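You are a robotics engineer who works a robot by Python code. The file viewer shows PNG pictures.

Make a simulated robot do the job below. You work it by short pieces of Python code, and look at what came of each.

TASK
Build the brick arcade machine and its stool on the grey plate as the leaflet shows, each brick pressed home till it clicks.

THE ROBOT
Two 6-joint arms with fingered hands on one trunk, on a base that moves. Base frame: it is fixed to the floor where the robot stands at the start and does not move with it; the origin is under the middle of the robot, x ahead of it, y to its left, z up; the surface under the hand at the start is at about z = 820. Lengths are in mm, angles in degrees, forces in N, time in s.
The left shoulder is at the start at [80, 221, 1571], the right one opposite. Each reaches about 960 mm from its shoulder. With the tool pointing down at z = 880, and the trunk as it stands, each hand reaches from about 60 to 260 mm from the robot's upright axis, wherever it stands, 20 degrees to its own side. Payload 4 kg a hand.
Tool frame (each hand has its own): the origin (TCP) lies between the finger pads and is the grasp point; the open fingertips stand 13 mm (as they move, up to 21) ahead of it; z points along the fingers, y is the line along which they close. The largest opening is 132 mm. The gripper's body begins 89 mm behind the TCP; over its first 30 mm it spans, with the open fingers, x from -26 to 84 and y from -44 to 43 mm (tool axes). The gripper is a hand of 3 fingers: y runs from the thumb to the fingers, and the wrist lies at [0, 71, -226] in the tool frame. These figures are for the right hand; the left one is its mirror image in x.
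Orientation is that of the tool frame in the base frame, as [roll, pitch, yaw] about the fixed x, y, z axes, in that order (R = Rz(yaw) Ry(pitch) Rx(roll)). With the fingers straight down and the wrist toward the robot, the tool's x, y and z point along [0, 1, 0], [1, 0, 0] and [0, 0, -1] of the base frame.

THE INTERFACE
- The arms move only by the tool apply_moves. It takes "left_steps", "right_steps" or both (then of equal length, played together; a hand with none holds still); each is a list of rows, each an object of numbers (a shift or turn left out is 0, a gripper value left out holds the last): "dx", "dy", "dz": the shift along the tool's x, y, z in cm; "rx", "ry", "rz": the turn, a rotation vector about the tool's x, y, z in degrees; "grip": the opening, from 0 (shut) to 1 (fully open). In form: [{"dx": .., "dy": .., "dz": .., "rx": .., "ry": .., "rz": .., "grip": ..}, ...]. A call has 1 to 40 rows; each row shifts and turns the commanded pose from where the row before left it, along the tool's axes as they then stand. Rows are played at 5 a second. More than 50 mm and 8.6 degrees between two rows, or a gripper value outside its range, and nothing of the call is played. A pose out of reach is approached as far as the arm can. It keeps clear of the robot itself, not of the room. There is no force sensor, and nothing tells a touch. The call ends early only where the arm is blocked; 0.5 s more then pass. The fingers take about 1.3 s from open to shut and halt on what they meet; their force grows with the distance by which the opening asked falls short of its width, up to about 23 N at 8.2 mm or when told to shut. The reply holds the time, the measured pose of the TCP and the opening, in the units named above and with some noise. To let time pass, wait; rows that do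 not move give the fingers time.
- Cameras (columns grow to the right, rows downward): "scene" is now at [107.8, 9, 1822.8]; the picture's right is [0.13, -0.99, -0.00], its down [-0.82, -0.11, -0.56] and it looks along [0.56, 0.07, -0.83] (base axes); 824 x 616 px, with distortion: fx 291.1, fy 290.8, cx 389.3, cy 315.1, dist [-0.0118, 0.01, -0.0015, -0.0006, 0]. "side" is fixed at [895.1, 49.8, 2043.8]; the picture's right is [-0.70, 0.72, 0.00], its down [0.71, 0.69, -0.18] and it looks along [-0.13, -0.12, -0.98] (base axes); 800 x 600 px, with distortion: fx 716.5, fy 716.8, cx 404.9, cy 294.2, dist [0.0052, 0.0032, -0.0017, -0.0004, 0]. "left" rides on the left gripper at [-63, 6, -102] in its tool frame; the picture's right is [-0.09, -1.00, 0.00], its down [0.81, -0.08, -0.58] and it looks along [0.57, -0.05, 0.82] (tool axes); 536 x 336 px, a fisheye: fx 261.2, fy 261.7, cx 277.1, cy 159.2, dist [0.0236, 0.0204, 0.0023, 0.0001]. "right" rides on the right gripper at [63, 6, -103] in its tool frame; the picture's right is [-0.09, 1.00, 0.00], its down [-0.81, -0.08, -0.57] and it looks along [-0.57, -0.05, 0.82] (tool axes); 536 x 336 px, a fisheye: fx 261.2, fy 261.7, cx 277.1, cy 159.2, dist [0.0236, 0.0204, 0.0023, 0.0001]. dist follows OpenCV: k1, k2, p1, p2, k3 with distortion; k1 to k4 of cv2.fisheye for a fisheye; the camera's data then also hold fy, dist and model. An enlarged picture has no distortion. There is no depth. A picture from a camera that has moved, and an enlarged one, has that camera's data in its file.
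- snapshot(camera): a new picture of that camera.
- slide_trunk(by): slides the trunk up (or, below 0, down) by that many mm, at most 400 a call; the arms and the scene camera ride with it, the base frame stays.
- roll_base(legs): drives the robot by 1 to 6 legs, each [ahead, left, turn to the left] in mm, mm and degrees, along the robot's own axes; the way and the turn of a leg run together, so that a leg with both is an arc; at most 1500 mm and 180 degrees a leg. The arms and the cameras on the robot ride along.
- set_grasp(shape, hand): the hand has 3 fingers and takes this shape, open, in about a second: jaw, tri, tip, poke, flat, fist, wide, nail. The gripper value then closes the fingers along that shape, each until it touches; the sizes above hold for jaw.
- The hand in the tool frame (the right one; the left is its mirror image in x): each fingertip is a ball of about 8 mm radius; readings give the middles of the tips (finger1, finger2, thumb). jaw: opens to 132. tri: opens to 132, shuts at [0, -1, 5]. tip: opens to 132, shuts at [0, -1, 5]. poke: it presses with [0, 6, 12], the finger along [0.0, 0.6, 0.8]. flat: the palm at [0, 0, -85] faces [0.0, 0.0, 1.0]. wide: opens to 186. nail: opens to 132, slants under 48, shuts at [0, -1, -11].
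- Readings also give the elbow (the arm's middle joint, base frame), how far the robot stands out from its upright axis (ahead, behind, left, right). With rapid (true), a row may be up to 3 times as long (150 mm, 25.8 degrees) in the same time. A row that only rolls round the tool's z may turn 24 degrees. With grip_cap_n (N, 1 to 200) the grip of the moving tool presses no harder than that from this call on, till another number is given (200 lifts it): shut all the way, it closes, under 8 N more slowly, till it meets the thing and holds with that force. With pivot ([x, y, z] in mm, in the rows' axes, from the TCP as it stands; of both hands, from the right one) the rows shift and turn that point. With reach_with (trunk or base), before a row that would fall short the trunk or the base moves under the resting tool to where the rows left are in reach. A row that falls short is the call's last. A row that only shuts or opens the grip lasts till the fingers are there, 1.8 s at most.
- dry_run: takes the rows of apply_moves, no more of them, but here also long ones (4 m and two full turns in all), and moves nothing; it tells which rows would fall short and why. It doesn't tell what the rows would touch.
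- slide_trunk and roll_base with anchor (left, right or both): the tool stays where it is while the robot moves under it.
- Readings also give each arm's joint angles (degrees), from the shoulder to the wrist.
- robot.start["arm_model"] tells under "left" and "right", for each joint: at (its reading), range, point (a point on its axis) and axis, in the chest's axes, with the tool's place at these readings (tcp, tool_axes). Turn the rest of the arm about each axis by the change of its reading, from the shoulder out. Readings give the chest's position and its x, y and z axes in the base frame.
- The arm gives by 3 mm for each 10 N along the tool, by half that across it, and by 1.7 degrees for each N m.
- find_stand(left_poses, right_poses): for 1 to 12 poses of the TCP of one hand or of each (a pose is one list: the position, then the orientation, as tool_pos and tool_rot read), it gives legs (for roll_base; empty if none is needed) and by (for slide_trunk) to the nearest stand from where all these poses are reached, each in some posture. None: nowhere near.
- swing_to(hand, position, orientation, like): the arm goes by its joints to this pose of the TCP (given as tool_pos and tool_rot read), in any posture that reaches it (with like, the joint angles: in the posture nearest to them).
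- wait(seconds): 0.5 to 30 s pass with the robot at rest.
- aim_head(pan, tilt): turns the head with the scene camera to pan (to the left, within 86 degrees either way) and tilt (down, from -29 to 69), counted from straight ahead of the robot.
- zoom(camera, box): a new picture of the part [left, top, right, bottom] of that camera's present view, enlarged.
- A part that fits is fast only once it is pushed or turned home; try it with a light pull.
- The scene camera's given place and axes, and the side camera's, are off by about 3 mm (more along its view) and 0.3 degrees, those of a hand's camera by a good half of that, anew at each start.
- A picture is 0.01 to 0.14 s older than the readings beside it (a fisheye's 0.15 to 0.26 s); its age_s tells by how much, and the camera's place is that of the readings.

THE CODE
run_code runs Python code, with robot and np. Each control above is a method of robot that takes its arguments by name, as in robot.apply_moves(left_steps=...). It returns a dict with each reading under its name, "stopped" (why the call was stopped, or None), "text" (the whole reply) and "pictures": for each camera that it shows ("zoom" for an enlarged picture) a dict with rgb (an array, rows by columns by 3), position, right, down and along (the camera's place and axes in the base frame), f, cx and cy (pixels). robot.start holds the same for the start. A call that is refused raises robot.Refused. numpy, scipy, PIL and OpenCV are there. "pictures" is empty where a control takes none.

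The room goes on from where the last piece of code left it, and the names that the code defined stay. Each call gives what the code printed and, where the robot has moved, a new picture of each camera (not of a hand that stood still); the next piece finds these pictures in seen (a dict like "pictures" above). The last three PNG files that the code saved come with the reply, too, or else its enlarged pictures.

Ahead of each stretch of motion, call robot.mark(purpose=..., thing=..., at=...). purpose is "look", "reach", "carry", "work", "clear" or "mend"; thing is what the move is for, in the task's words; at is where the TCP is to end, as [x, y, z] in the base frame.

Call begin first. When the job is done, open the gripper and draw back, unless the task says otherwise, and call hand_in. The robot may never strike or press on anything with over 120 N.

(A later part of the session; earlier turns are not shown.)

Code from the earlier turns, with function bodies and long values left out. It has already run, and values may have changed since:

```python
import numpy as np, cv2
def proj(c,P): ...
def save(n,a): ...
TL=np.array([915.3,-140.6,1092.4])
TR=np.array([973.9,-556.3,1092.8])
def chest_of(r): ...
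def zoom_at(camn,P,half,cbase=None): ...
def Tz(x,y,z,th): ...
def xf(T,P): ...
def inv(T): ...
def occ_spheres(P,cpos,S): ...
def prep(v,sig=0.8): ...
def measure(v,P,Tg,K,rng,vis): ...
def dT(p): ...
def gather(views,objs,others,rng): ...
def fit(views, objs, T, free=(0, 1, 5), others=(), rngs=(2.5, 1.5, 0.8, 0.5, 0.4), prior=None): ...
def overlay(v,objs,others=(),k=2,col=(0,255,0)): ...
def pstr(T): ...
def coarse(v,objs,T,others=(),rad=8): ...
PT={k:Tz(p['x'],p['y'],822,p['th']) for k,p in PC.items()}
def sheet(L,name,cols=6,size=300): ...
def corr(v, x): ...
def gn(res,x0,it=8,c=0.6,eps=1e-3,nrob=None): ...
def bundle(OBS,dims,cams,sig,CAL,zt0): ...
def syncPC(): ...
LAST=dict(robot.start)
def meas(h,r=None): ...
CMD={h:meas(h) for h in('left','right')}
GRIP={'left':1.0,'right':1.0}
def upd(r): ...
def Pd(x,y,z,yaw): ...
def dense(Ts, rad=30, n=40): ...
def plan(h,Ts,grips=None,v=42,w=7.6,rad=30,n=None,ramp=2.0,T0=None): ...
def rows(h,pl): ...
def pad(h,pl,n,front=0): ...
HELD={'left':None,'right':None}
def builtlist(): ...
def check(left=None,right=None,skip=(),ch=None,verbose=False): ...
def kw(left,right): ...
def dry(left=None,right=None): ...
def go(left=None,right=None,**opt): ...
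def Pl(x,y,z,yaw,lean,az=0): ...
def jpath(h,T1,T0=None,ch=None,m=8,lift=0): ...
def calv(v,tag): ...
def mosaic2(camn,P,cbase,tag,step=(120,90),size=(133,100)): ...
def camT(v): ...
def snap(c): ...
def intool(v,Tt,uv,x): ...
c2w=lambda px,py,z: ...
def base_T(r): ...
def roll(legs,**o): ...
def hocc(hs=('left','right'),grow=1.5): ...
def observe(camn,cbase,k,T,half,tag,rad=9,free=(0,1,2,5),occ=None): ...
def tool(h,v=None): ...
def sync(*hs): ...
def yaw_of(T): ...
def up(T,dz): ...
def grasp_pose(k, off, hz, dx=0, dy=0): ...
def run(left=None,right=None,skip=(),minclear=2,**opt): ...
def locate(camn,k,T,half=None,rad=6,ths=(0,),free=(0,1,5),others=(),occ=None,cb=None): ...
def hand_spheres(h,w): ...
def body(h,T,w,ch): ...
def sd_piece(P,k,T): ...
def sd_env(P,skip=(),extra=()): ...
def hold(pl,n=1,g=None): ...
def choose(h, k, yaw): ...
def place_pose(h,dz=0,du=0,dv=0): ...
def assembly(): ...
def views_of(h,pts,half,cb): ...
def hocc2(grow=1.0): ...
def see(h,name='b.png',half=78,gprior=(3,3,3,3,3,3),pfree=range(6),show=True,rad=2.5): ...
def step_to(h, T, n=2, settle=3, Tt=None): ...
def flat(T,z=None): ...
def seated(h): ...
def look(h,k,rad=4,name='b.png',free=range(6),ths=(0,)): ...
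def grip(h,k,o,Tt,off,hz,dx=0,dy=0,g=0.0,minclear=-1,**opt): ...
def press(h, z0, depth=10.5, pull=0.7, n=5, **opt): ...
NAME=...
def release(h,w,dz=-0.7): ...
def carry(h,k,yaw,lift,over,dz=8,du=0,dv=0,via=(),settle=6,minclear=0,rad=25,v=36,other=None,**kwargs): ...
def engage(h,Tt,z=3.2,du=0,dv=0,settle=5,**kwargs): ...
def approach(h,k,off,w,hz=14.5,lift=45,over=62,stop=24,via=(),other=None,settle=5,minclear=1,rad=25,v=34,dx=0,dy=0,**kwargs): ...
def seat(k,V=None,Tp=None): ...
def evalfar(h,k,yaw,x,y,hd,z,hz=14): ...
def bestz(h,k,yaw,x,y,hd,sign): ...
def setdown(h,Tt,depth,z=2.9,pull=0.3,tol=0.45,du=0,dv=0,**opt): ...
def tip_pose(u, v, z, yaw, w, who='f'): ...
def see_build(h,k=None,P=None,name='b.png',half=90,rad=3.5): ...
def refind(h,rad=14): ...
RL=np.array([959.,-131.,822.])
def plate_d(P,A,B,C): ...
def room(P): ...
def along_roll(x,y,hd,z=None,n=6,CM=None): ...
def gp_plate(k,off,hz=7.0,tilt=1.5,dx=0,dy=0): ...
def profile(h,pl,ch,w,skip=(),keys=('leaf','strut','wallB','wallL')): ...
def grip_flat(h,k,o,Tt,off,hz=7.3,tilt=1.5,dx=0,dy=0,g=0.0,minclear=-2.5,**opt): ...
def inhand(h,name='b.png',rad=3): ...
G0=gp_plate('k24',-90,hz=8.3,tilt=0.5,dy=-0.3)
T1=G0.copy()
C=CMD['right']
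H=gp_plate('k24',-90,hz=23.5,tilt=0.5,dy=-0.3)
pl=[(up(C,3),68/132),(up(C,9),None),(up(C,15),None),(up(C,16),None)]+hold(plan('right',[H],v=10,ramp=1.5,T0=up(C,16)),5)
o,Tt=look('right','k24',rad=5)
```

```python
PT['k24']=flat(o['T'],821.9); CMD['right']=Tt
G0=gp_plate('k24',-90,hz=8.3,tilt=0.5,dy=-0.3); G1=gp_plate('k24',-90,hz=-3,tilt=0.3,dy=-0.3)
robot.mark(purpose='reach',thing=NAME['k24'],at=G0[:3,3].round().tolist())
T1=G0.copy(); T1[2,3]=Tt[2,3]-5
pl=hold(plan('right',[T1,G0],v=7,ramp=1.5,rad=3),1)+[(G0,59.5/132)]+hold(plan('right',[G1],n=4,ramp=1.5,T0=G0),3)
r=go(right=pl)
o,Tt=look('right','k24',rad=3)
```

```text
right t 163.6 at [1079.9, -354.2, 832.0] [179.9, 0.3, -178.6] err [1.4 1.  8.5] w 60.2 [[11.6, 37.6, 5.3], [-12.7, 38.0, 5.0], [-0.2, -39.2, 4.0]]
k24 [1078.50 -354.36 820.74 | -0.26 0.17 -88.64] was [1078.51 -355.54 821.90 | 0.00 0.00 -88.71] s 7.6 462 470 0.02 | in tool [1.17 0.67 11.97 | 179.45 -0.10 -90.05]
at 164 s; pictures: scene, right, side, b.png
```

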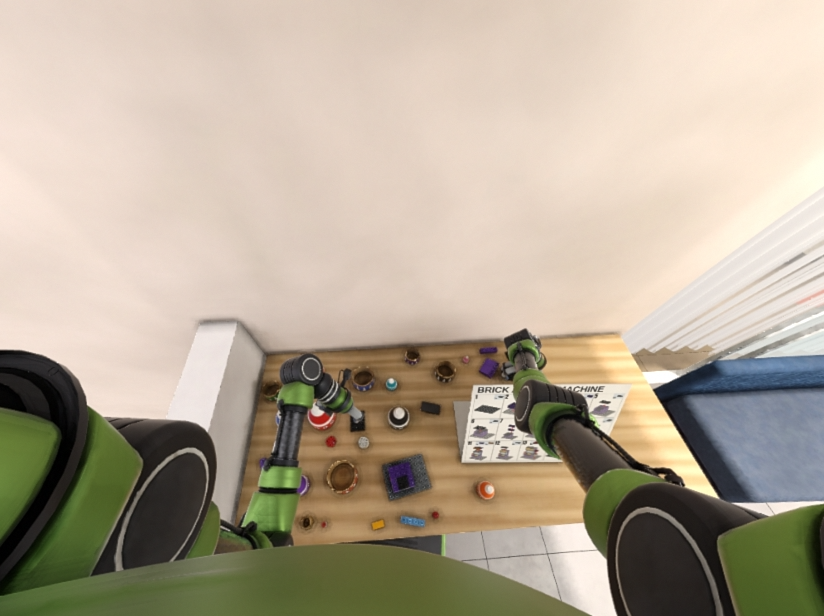

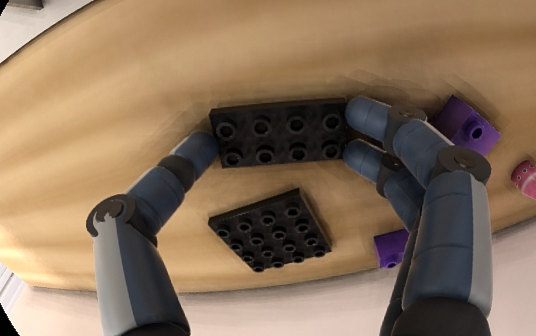

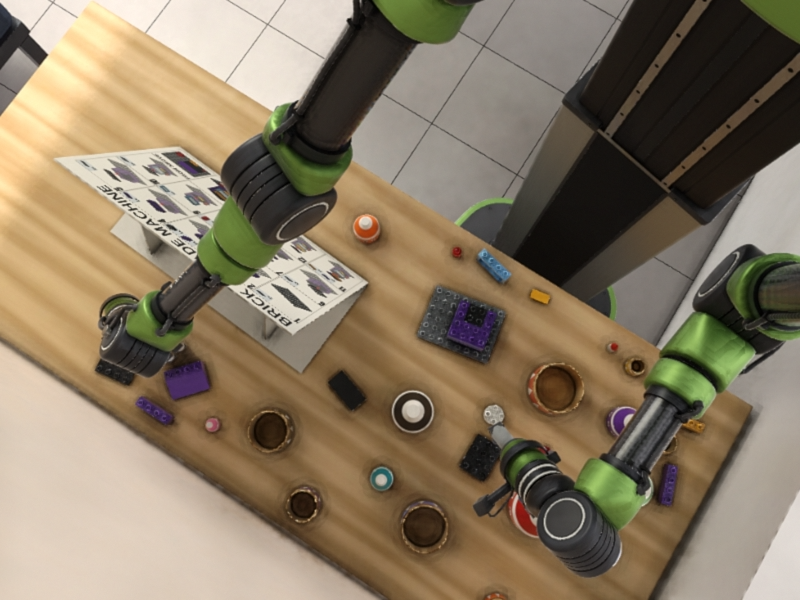

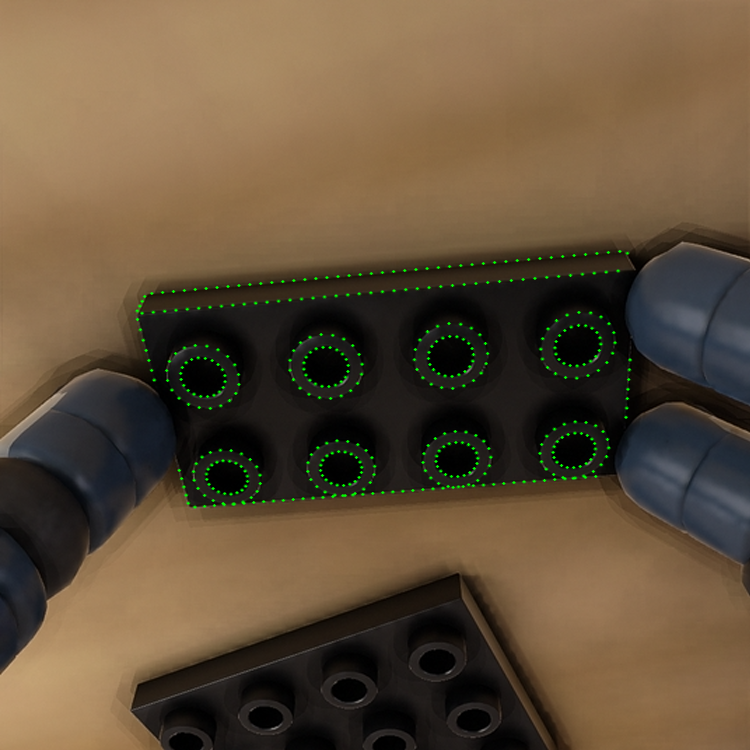

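```python
HELD['right']=('k24',inv(Tt)@o['T']); C=CMD['right']
robot.mark(purpose='carry',thing=NAME['k24'],at=[875,-18,990])
r=go(right=[(up(C,8),None),(up(C,16),None),(up(C,17),None),(up(C,17),None)])
def inhand(h,name='b.png',rad=3,dzs=(0,3,6)):
    k,G=HELD[h]; cb=snap(h); Tt=tool(h,cb); best=None
    for dz in dzs:
        o=locate(h,k,up(Tt@G,-dz),rad=rad,free=range(6),occ=hocc2(),cb=cb)
        if best is None or o['inf']['n']>best['inf']['n']: best=o
    o=best
    print('in hand',pstr(inv(Tt)@o['T']),'was',pstr(G),'world',pstr(o['T']),round(o['s'],1),o['inf']['n'],o['inf']['nvis'],o['inf']['med'])
    save(name,overlay(o['v'],[(k,o['T'])],k=1.4)); return inv(Tt)@o['T']
G1=inhand('right')
```

```text
right t 165.0 at [1078.9, -355.0, 840.2] [179.8, 0.2, -178.6] err [ 0.4  0.2 -0.3] w 58.6 [[12.5, 36.8, 4.8], [-12.7, 38.0, 5.0], [-0.2, -39.3, 4.9]]
in hand [-0.76 -0.34 18.62 | 179.52 0.01 -90.29] was [1.17 0.67 11.97 | 179.45 -0.10 -90.05] world [1081.09 -354.85 820.44 | -0.13 0.24 -88.41] 6.3 472 476 0.04
at 165 s; pictures: scene, right, side, b.png
```

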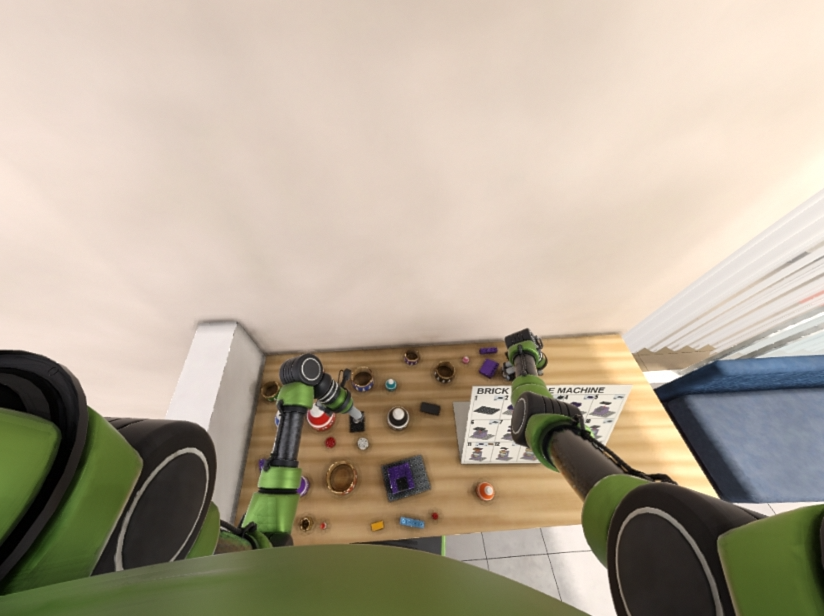

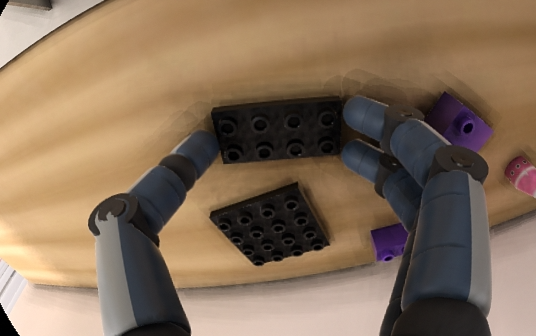

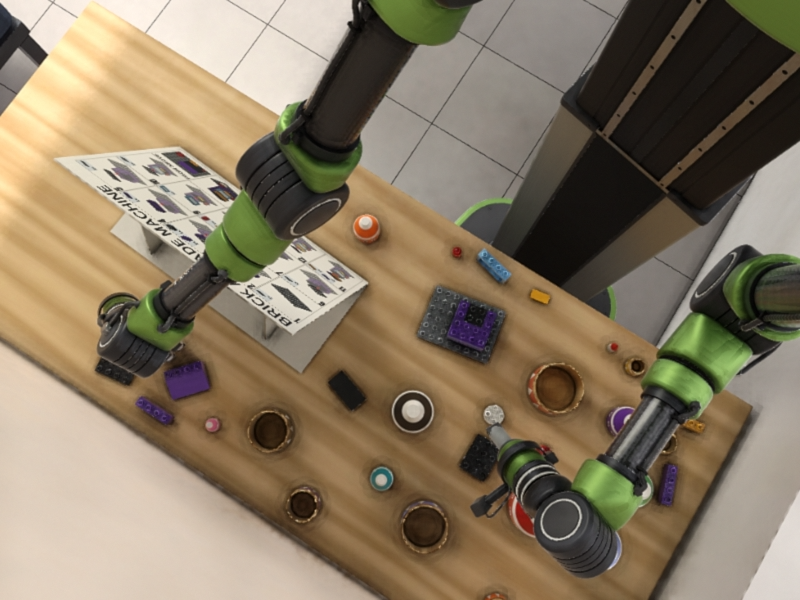

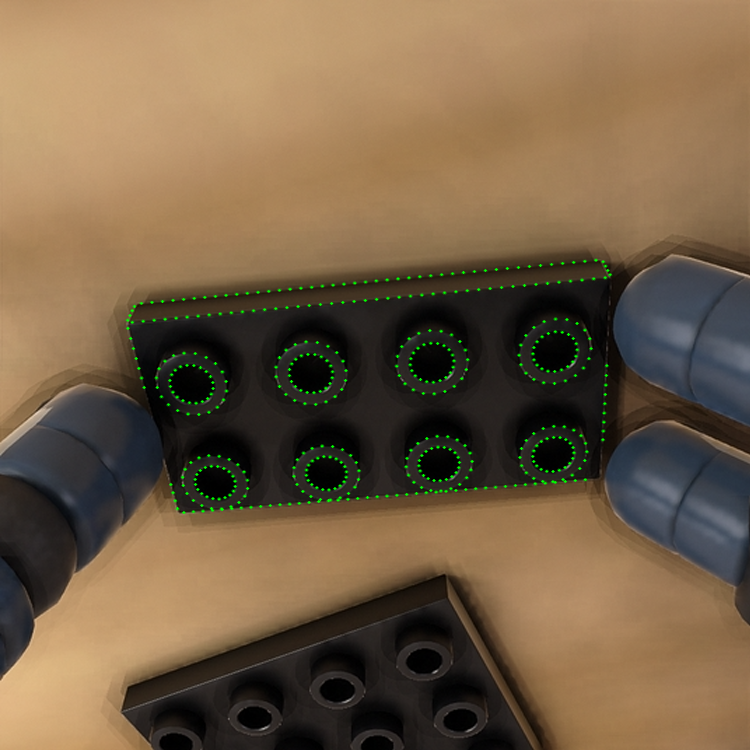

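```python
HELD['right']=None; PT['k24']=Tz(1079.5,-354.8,821.9,-88.5)
ch=chest_of(LAST); print(LAST['robot x, y, heading'],LAST['chest position'])
print('leaf',TL,TR,RL)
for yaw in(-88.5,91.5,1.5,-178.5):
    for z in(822+8,822+0):
        G=Pd(1079.5,-354.8,z,yaw); c=check(right=[(G,42/132)],skip=('k24',))['right']; print(yaw,z,c, profile('right',[(G,None)],ch,42,skip=('k24',)))
print(robot.start['text'][:3000])
```

```text
[514.4, 31.1, 0.5] [512.9, 29.6, 1571.9]
leaf [ 917.3 -136.1 1089.4] [ 975.9 -551.8 1089.8] [ 959. -131.  822.]
-88.5 830 {'n': 1, 'clear': (-35.5, 'leaf', 'fore', 0), 'margin': (35, 0), 'jump': 0, 'q': [22, 18, 48, 29, -31, 137]} {('leaf', 'wrist'): (10, 0), ('leaf', 'fore'): (-35, 0), ('strut', 'fing'): (26, 0), ('strut', 'link'): (28, 0), ('strut', 'wrist'): (-14, 0), ('strut', 'fore'): (-34, 0), ('k44', 'fing'): (0, 0)}
-88.5 822 {'n': 1, 'clear': (-38.1, 'leaf', 'fore', 0), 'margin': (37, 0), 'jump': 0, 'q': [22, 19, 45, 31, -30, 135]} {('leaf', 'wrist'): (14, 0), ('leaf', 'fore'): (-38, 0), ('strut', 'fing'): (25, 0), ('strut', 'link'): (27, 0), ('strut', 'wrist'): (-15, 0), ('strut', 'fore'): (-37, 0), ('k44', 'fing'): (-5, 0)}
91.5 830 {'n': 1, 'clear': (1000000000.0,), 'margin': (-99, 0), 'jump': 0, 'q': None} {('strut', 'fing'): (27, 0), ('k44', 'fing'): (0, 0), ('slope', 'fing'): (38, 0)}
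91.5 822 {'n': 1, 'clear': (1000000000.0,), 'margin': (-99, 0), 'jump': 0, 'q': None} {('strut', 'fing'): (26, 0), ('k44', 'fing'): (-4, 0), ('slope', 'fing'): (37, 0)}
1.5 830 {'n': 1, 'clear': (1000000000.0,), 'margin': (-99, 0), 'jump': 0, 'q': None} {('k44', 'fing'): (27, 0), ('slope', 'fing'): (26, 0)}
1.5 822 {'n': 1, 'clear': (1000000000.0,), 'margin': (-99, 0), 'jump': 0, 'q': None} {('k44', 'fing'): (27, 0), ('slope', 'fing'): (22, 0)}
-178.5 830 {'n': 1, 'clear': (16.7, 'strut', 'cam', 0), 'margin': (22, 0), 'jump': 0, 'q': [11, 33, 24, -49, -57, -75]} {('leaf', 'fore'): (36, 0), ('strut', 'cam'): (17, 0), ('strut', 'fore'): (37, 0), ('k44', 'fing'): (24, 0), ('slope', 'fing'): (21, 0)}
-178.5 822 {'n': 1, 'clear': (1000000000.0,), 'margin': (-99, 0), 'jump': 0, 'q': None} {('strut', 'cam'): (15, 0), ('k44', 'fing'): (24, 0), ('slope', 'fing'): (17, 0)}
time_s: 0.0
left_tool_pos: [728.2, 221.4, 1039.7]
left_tool_rot: [151.4, 0.1, 90.0]
left_gripper_width: 132.1
left_shape: jaw
left_fingertips: [[-12.0, 74.3, 4.7], [11.8, 73.3, 4.3], [0.6, -74.6, 4.0]]
left_joint angles: [0.0, 36.6, 0.0, 56.8, 0.0, -104.6, 0.0]
left_elbow: [331.7, 221.1, 1294.5]
right_tool_pos: [628.0, -238.3, 985.6]
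right_tool_rot: [-179.9, 0.0, 90.0]
right_gripper_width: 131.7
right_shape: jaw
right_fingertips: [[12.2, 73.8, 5.0], [-11.9, 73.8, 5.0], [1.1, -75.1, 3.7]]
right_joint angles: [1.6, 44.9, 0.0, 31.4, -1.2, -116.1, -1.8]
right_elbow: [370.1, -226.9, 1330.7]
trunk travel left (down, up): [-824.0, 16.0]
robot x, y, heading: [-0.7, 0.8, 0.1]
stands out: [807.0, 290.0, 292.0, 295.0]
chest position: [6.1, -0.3, 1571.5]
chest axes: [[1.0, 0.0, -0.0037], [0.0, 1.0, 0.0], [0.0037, 0.0, 1.0]]
head pan, tilt: [7.3, 55.6]
at 165 s; pictures: none, as the robot has not moved
```

```python
robot.mark(purpose='reach',thing=NAME['k34'],at=[848,183,832])
r=upd(robot.set_grasp(shape='nail',hand='left')); print(r['left_gripper_width'],r['left_fingertips'],r['left_shape'],r['left_tool_pos']); GRIP['left']=1.0
ims=[]
for w in(68,):
    r=go(left=[(CMD['left'],w/132),(CMD['left'],None)])
    ims.append(robot.zoom(camera='left',box=[100,20,436,336])['pictures']['zoom']['rgb'])
save('b.png',cv2.resize(ims[0],None,fx=1.8,fy=1.8,interpolation=cv2.INTER_CUBIC))
```

```text
130.9 [[-11.8, 72.7, 6.1], [11.5, 72.6, 4.4], [0.4, -74.2, 3.8]] nail [831.8, 209.3, 974.4]
left t 168.8 at [831.7, 209.4, 974.0] [179.9, -0.4, 164.7] err [ 0.1 -1.  -1.6] w 67.5 [[-11.8, 41.8, 2.9], [12.2, 42.0, 3.2], [-0.3, -42.5, 1.2]]
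at 169 s; pictures: scene, left, side, b.png
```

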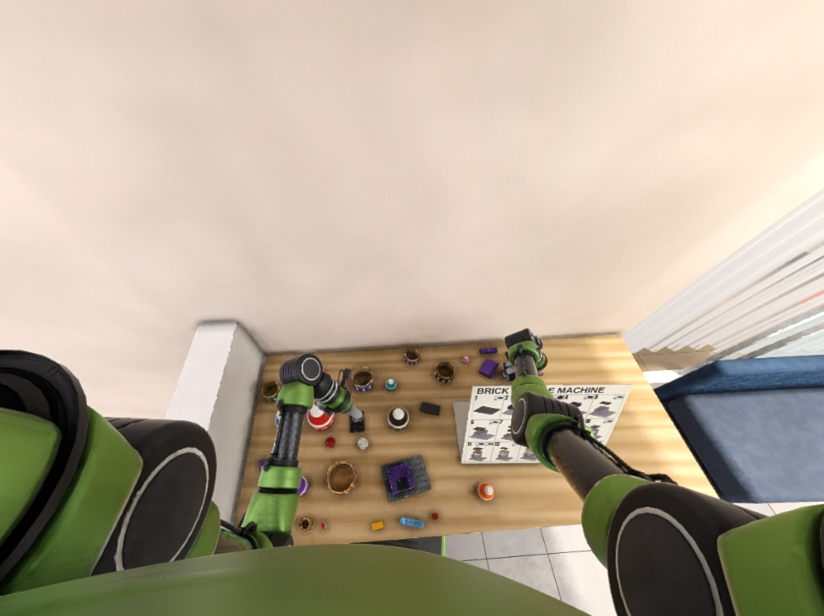

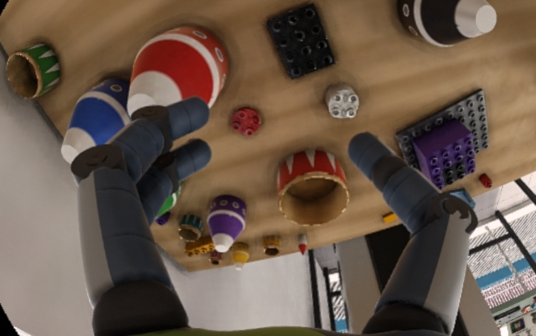

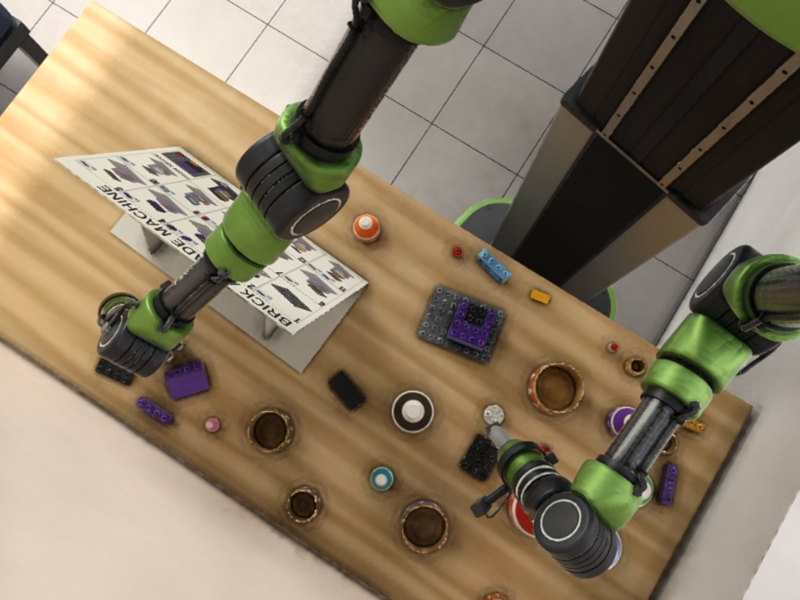

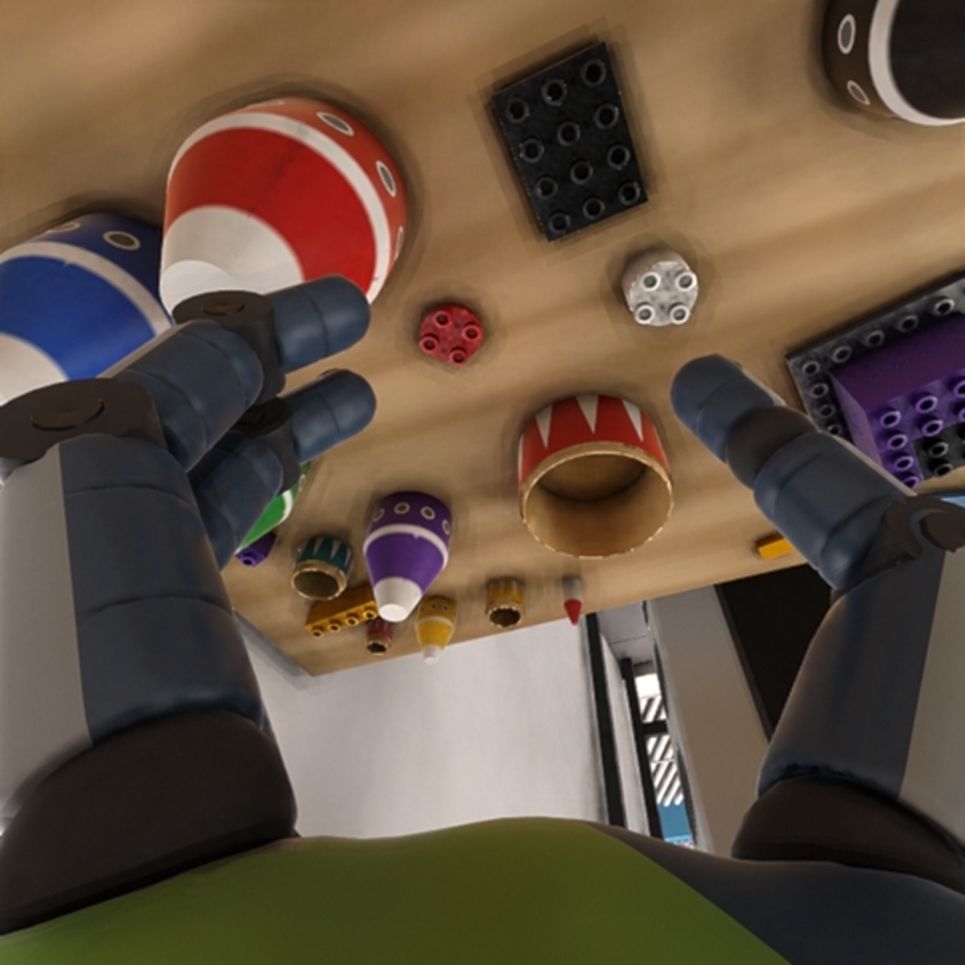

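```python
def sideview(h,x,y0,y1,z0=-45,z1=22,k=9):
    cb=snap(h); Tt=tool(h,cb); c=xf(Tt,[x,(y0+y1)/2,(z0+z1)/2]); v=calv(zoom_at(h,c,85,cb),h)
    Y,Z=np.meshgrid(np.arange(y0,y1,1/k),np.arange(z0,z1,1/k)); P=xf(Tt,np.c_[np.full(Y.size,x),Y.ravel(),Z.ravel()])
    uv=proj(v,P).reshape(*Y.shape,2).astype(np.float32); im=cv2.remap(v['rgb'],uv[...,0],uv[...,1],cv2.INTER_CUBIC)
    im=np.clip(255*(im/255.)**0.6,0,255).astype(np.uint8).copy()
    for yy in range(int(np.ceil(y0/10))*10,int(y1),10): cv2.line(im,(int((yy-y0)*k),0),(int((yy-y0)*k),8),(255,255,0),1); cv2.putText(im,str(yy),(int((yy-y0)*k)-8,22),0,0.4,(255,255,0))
    for zz in range(-40,int(z1),10): cv2.line(im,(0,int((zz-z0)*k)),(8,int((zz-z0)*k)),(255,255,0),1); cv2.putText(im,str(zz),(10,int((zz-z0)*k)+4),0,0.4,(255,255,0))
    for t in LAST[h+'_fingertips']:
        if abs(t[0]-x)<4: cv2.circle(im,(int((t[1]-y0)*k),int((t[2]-z0)*k)),2,(255,0,0),-1)
    return im
def both(h,w): 
    m=1 if h=='right' else -1
    return np.hstack([sideview(h,0,-w/2-50,-w/2+10,k=6),sideview(h,12*m,w/2-10,w/2+50,k=6)])
R0=both('right',59); S=[both('left',68)]
for w in(57,42):
    r=go(left=[(CMD['left'],w/132),(CMD['left'],None),(CMD['left'],None)]); S.append(both('left',w))
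save('b.png',np.vstack([np.hstack([R0,S[0]]),np.hstack([S[1],S[2]])]))
```

```text
left t 169.7 at [831.8, 209.4, 974.0] [179.9, -0.4, 164.7] err [ 0.2 -1.  -1.6] w 57.1 [[-12.0, 36.4, -3.0], [12.4, 36.5, -4.2], [0.5, -36.8, -5.4]]
left t 171.1 at [831.8, 209.4, 974.0] [179.9, -0.4, 164.8] err [ 0.2 -1.  -1.6] w 41.6 [[-12.6, 29.5, -11.0], [11.6, 29.1, -10.8], [-0.5, -30.1, -12.6]]
at 171 s; pictures: scene, left, side, b.png
```

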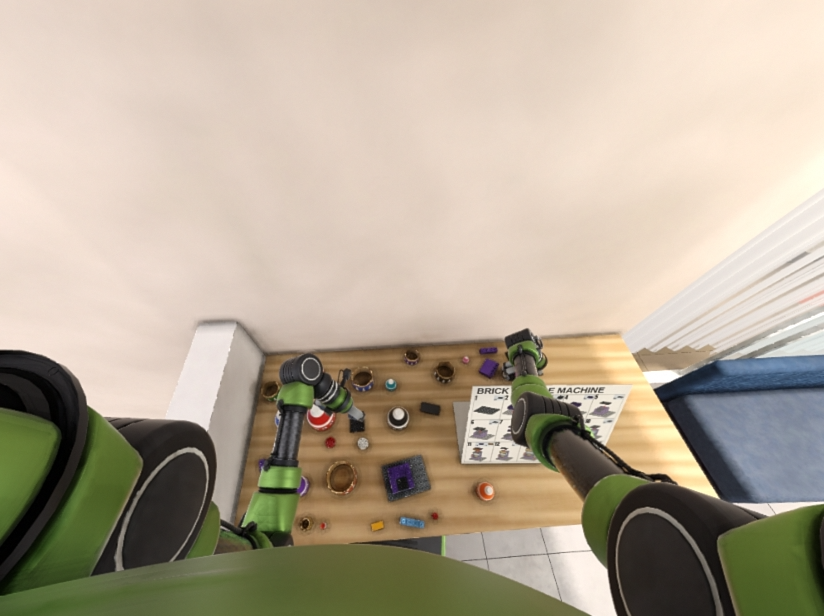

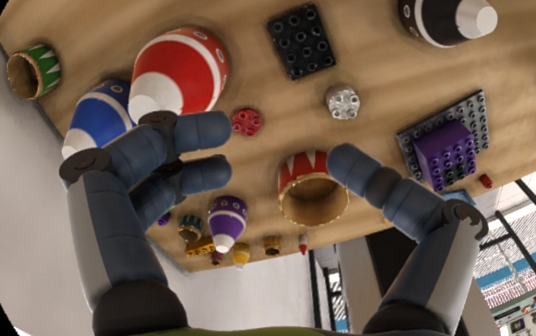

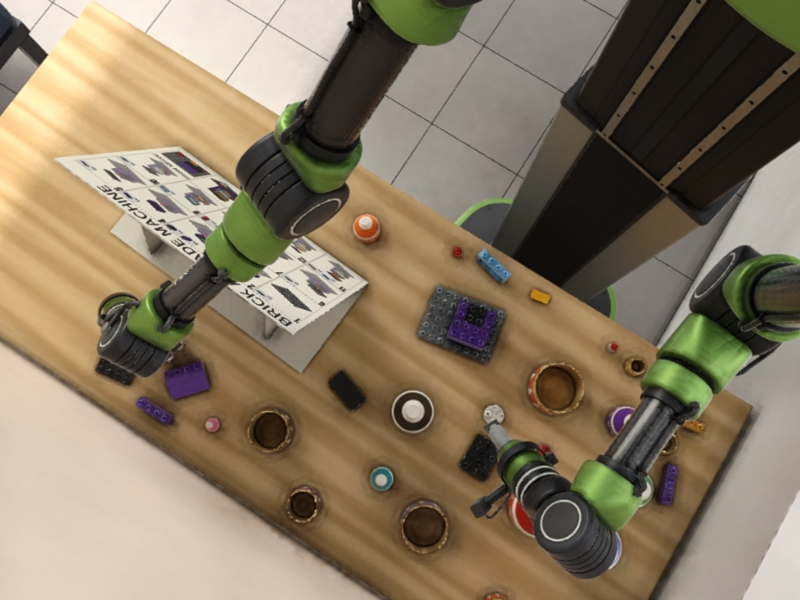

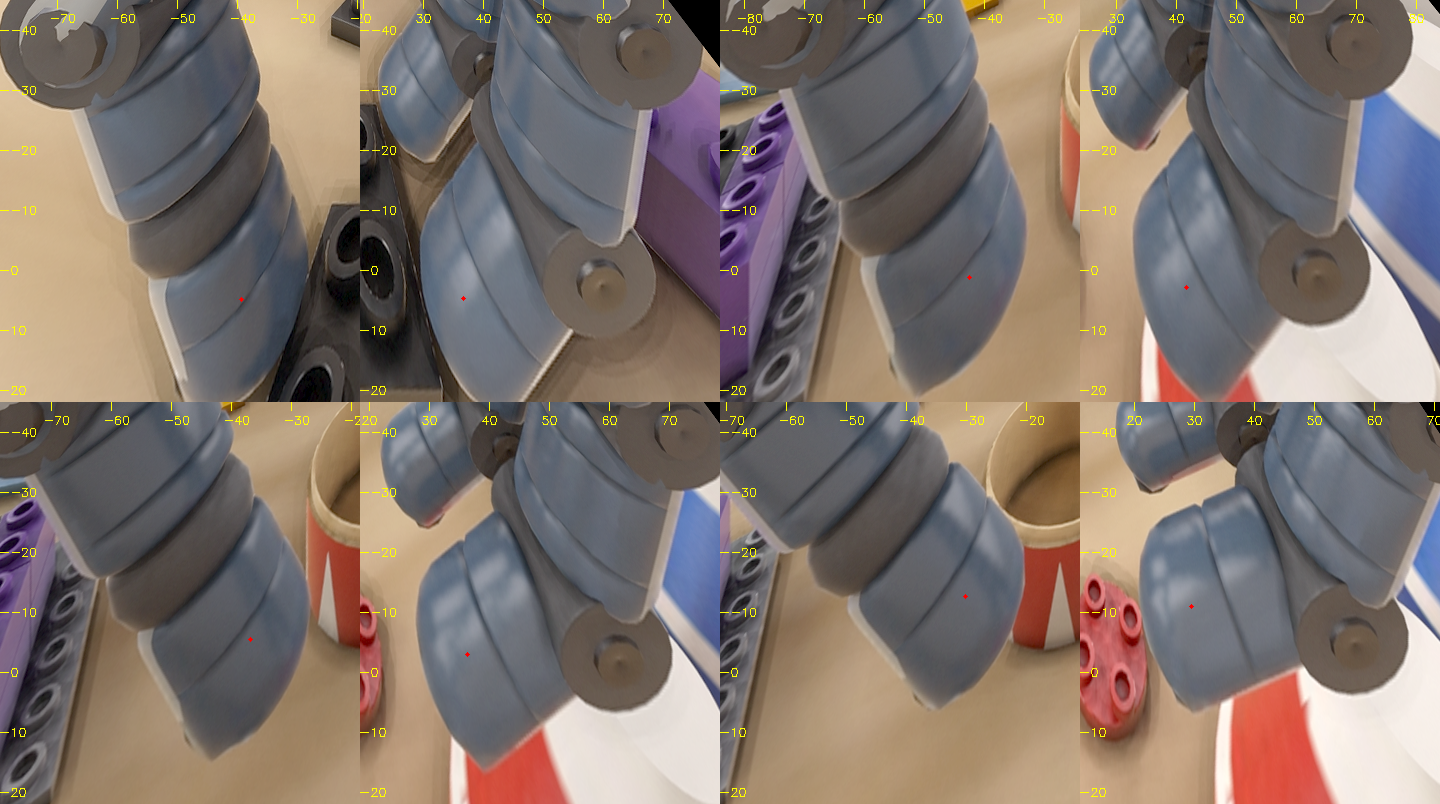

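```python
a=robot.zoom(camera='left',box=[160,100,260,200])['pictures']['zoom']['rgb']; b=robot.zoom(camera='left',box=[310,120,410,220])['pictures']['zoom']['rgb']
g=lambda im:cv2.resize(np.clip(255*(im/255.)**0.55,0,255).astype(np.uint8),None,fx=1.4,fy=1.4,interpolation=cv2.INTER_CUBIC)
save('b.png',np.hstack([g(a),g(b)]))
a=robot.zoom(camera='right',box=[330,90,430,190])['pictures']['zoom']['rgb']; b=robot.zoom(camera='right',box=[140,110,240,210])['pictures']['zoom']['rgb']
save('c.png',np.hstack([g(b),g(a)]))
```

```text
at 171 s; pictures: b.png, c.png
```

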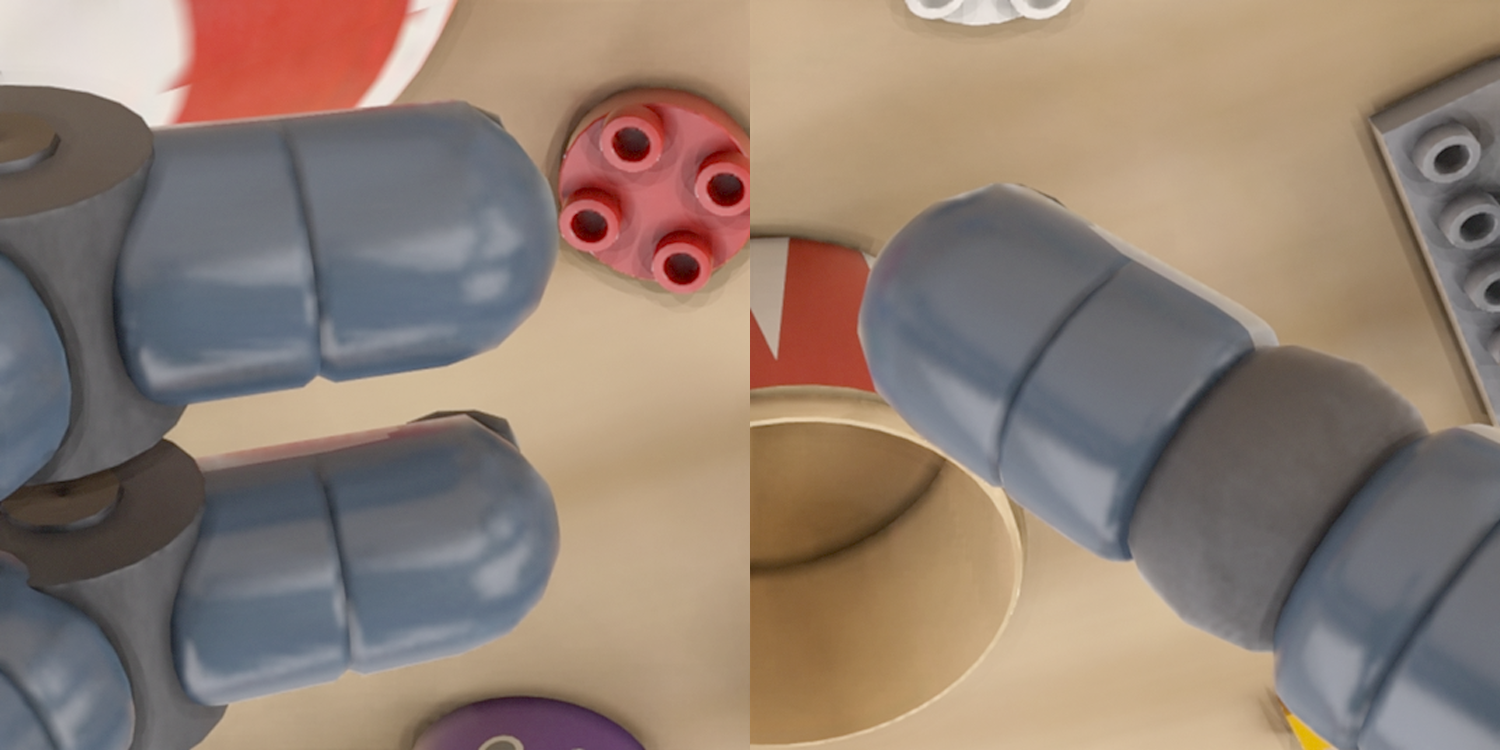

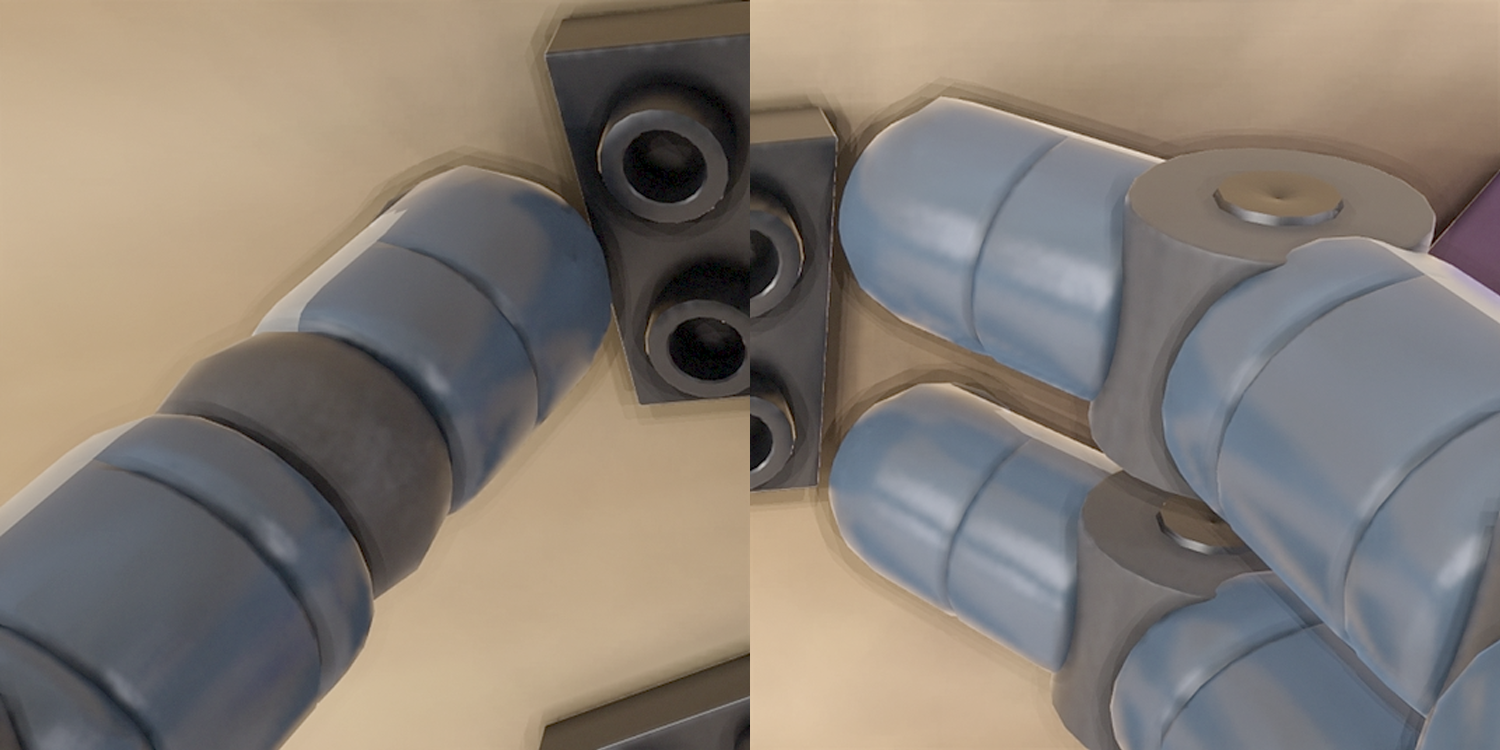

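```python
o,Tt=look('right','k24',rad=3)
PT['k24']=flat(o['T'],o['T'][2,3]); CMD['right']=Tt
G0=gp_plate('k24',-90,hz=7.6,tilt=0.6,dy=-0.3); print(pstr(G0),pstr(Tt))
robot.mark(purpose='mend',thing=NAME['k24'],at=G0[:3,3].round().tolist())
r=go(right=[(Tt,66/132)]+hold(plan('right',[G0],n=3,ramp=1),5))
o,Tt=look('right','k24',rad=3)
```

```text
k24 [1080.48 -354.62 820.87 | -0.14 0.27 -88.38] was [1079.50 -354.80 821.90 | 0.00 0.00 -88.50] s 7.4 470 475 0.02 | in tool [-0.52 -0.20 18.20 | 179.51 -0.03 -90.32]
[1080.47 -354.32 833.07 | 179.40 -0.00 -178.38] [1079.84 -354.51 839.07 | 179.75 0.35 -178.71]
right t 173.3 at [1077.9, -356.1, 834.2] [179.2, 0.1, -178.1] err [-2.6 -1.8  1.1] w 65.7 [[11.5, 40.6, 5.6], [-12.0, 39.4, 5.2], [0.6, -42.4, 4.2]]
k24 [1081.05 -354.71 822.24 | -0.22 -0.02 -88.47] was [1080.48 -354.62 820.87 | 0.00 0.00 -88.38] s 7.5 486 495 0.03 | in tool [-0.46 0.40 12.61 | 179.59 0.75 -89.72]
at 173 s; pictures: scene, right, side, b.png
```

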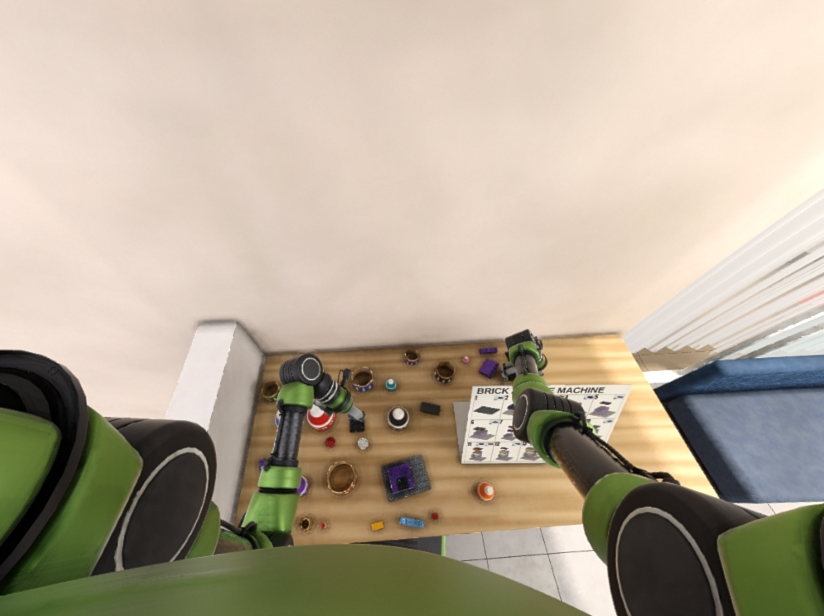

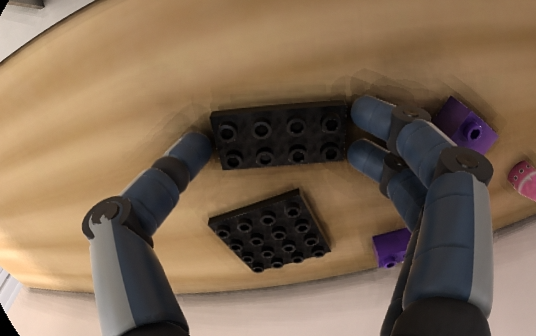

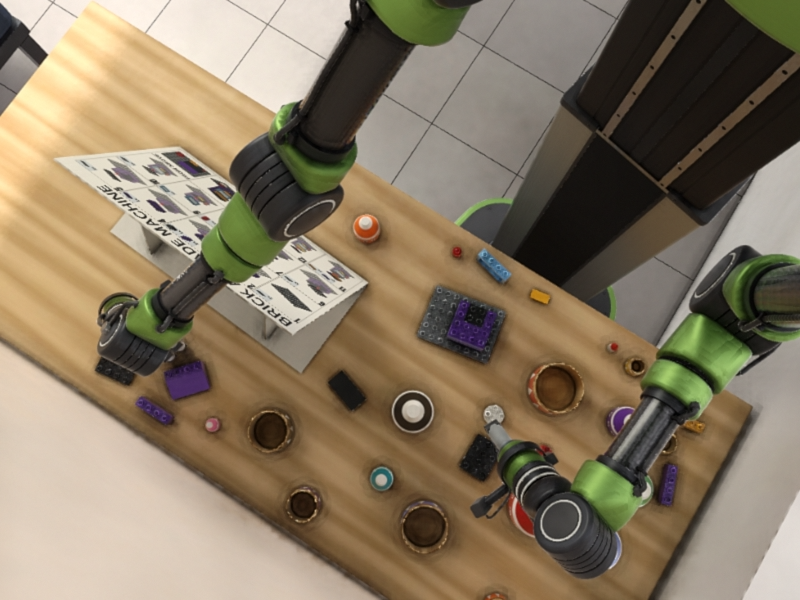

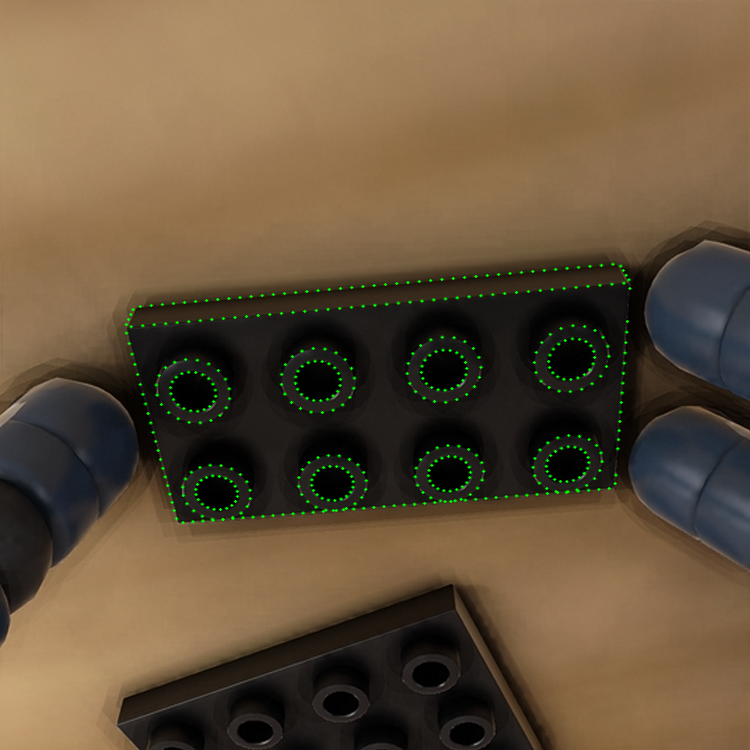

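```python
C=CMD['right']
r=go(right=[(C,58/132),(C,None),(C,None)])
o,Tt=look('right','k24',rad=2,name='c.png')
r=upd(robot.wait(seconds=1.0)); print(r['right_gripper_width'],r['right_fingertips'])
o,Tt=look('right','k24',rad=2)
```

```text
right t 174.7 at [1078.5, -355.1, 835.9] [179.3, 0.2, -178.2] err [-2.  -0.8  2.8] w 56.0 [[12.3, 36.1, 4.7], [-12.5, 36.1, 5.2], [-0.3, -36.5, 3.6]]
k24 [1080.55 -354.43 820.83 | -0.14 0.21 -88.41] was [1080.48 -354.62 820.87 | 0.00 0.00 -88.38] s 7.8 442 450 0.01 | in tool [-0.23 0.45 13.94 | 179.66 0.54 -89.72]
58.3 [[12.2, 37.3, 4.2], [-12.5, 36.1, 5.2], [0.7, -38.1, 3.6]]
k24 [1080.66 -354.66 821.80 | -0.25 0.25 -88.42] was [1080.48 -354.62 820.87 | 0.00 0.00 -88.38] s 7.6 457 463 0.02 | in tool [-0.29 0.40 13.43 | 179.67 0.53 -89.73]
at 176 s; pictures: scene, right, side, c.png, b.png
```

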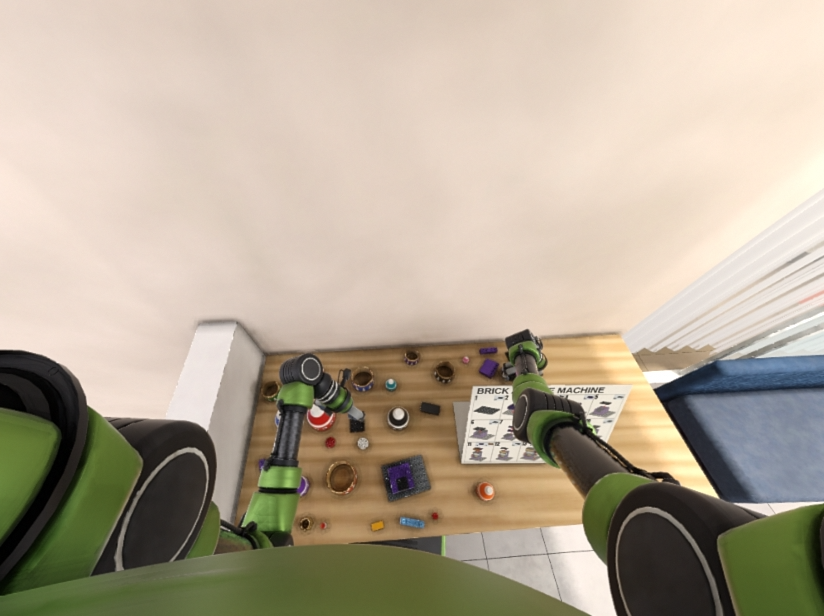

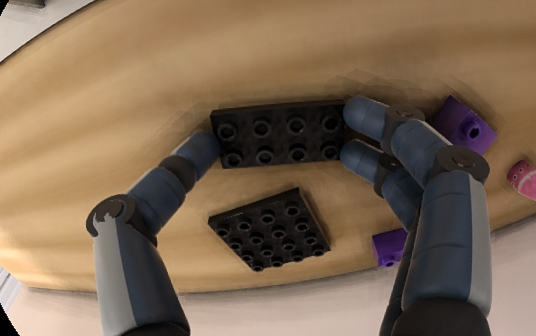

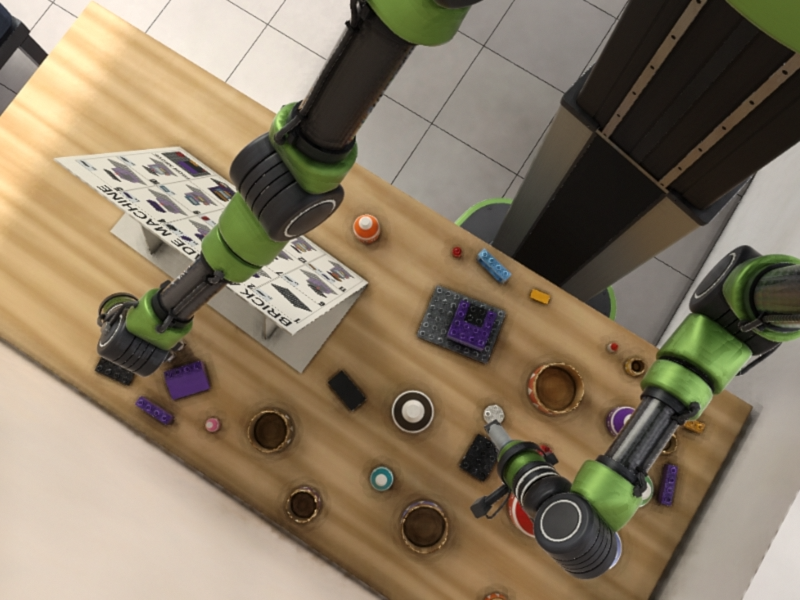

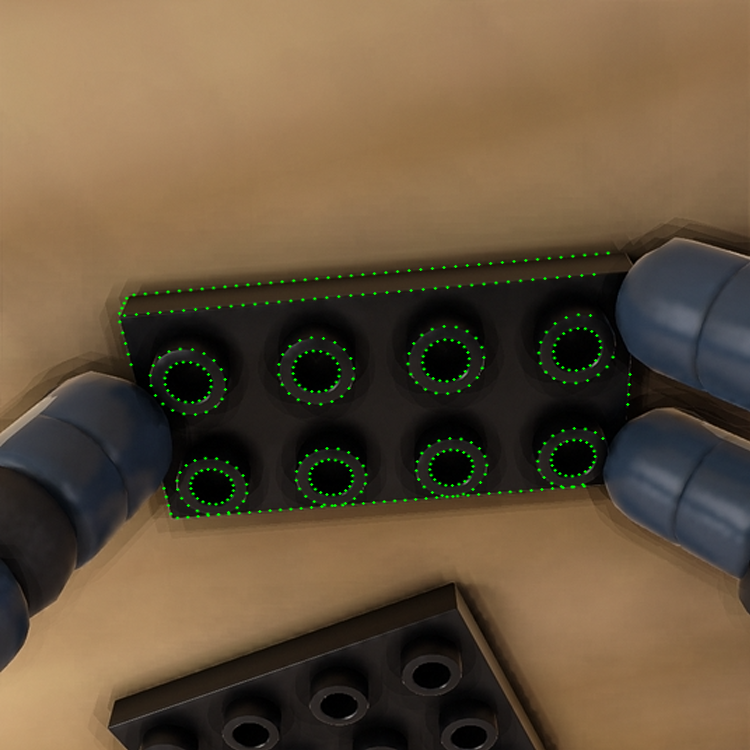

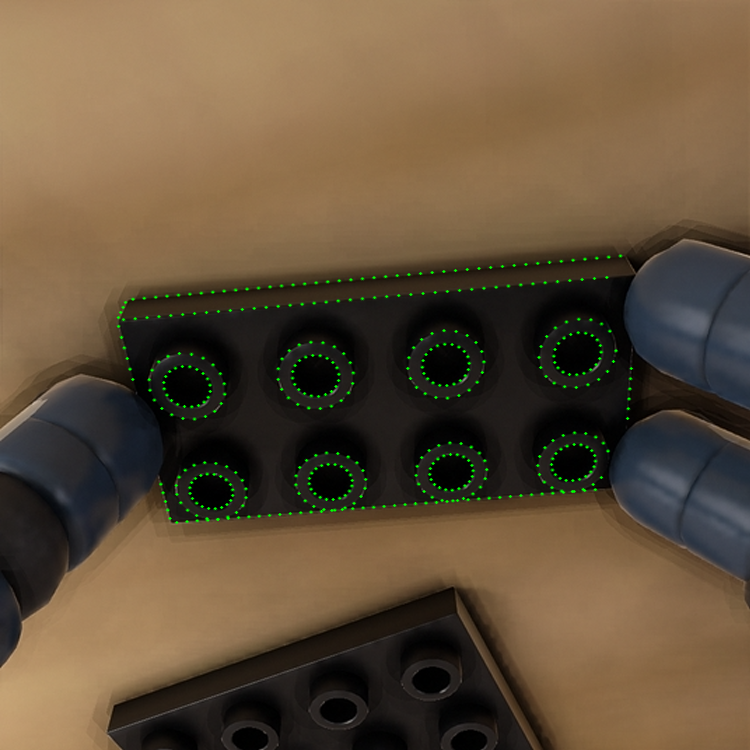

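```python
C=CMD['right']
robot.mark(purpose='mend',thing=NAME['k24'],at=C[:3,3].round().tolist())
r=go(right=[(C,66/132)]+plan('right',[up(C,38)],n=4,ramp=1.5))
print(check(right=[(CMD['right'],1.0)],skip=('k24',)))
r=upd(robot.set_grasp(shape='nail',hand='right')); GRIP['right']=1.0
H=up(C,14)
r=go(right=[(CMD['right'],67/132)]+hold(plan('right',[H],n=4,ramp=1.5),5))
o,Tt=look('right','k24',rad=3)
```

```text
right t 177.8 at [1079.1, -355.9, 872.6] [179.3, 0.1, -178.2] err [-1.4 -1.6  1.5] w 65.2 [[12.5, 41.1, 4.3], [-12.1, 39.9, 5.9], [-0.4, -42.4, 3.9]]
{'right': {'n': 1, 'clear': (14.3, 'slope', 'fing', 0), 'margin': (45, 0), 'jump': 0, 'q': [11, 24, 47, -42, -67, -87]}, 'arms': 342}
right t 181.8 at [1078.5, -355.5, 846.7] [179.2, 0.1, -178.1] err [-2.  -1.2 -0.4] w 66.8 [[11.5, 41.1, 2.4], [-12.0, 40.9, 2.5], [-0.2, -42.1, 0.4]]
k24 [1080.81 -353.97 821.74 | -0.11 0.31 -88.45] was [1080.48 -354.62 820.87 | 0.00 0.00 -88.38] s 7.6 499 499 0.02 | in tool [0.34 -0.18 26.10 | 179.69 0.50 -89.75]
at 182 s; pictures: scene, right, side, b.png
```

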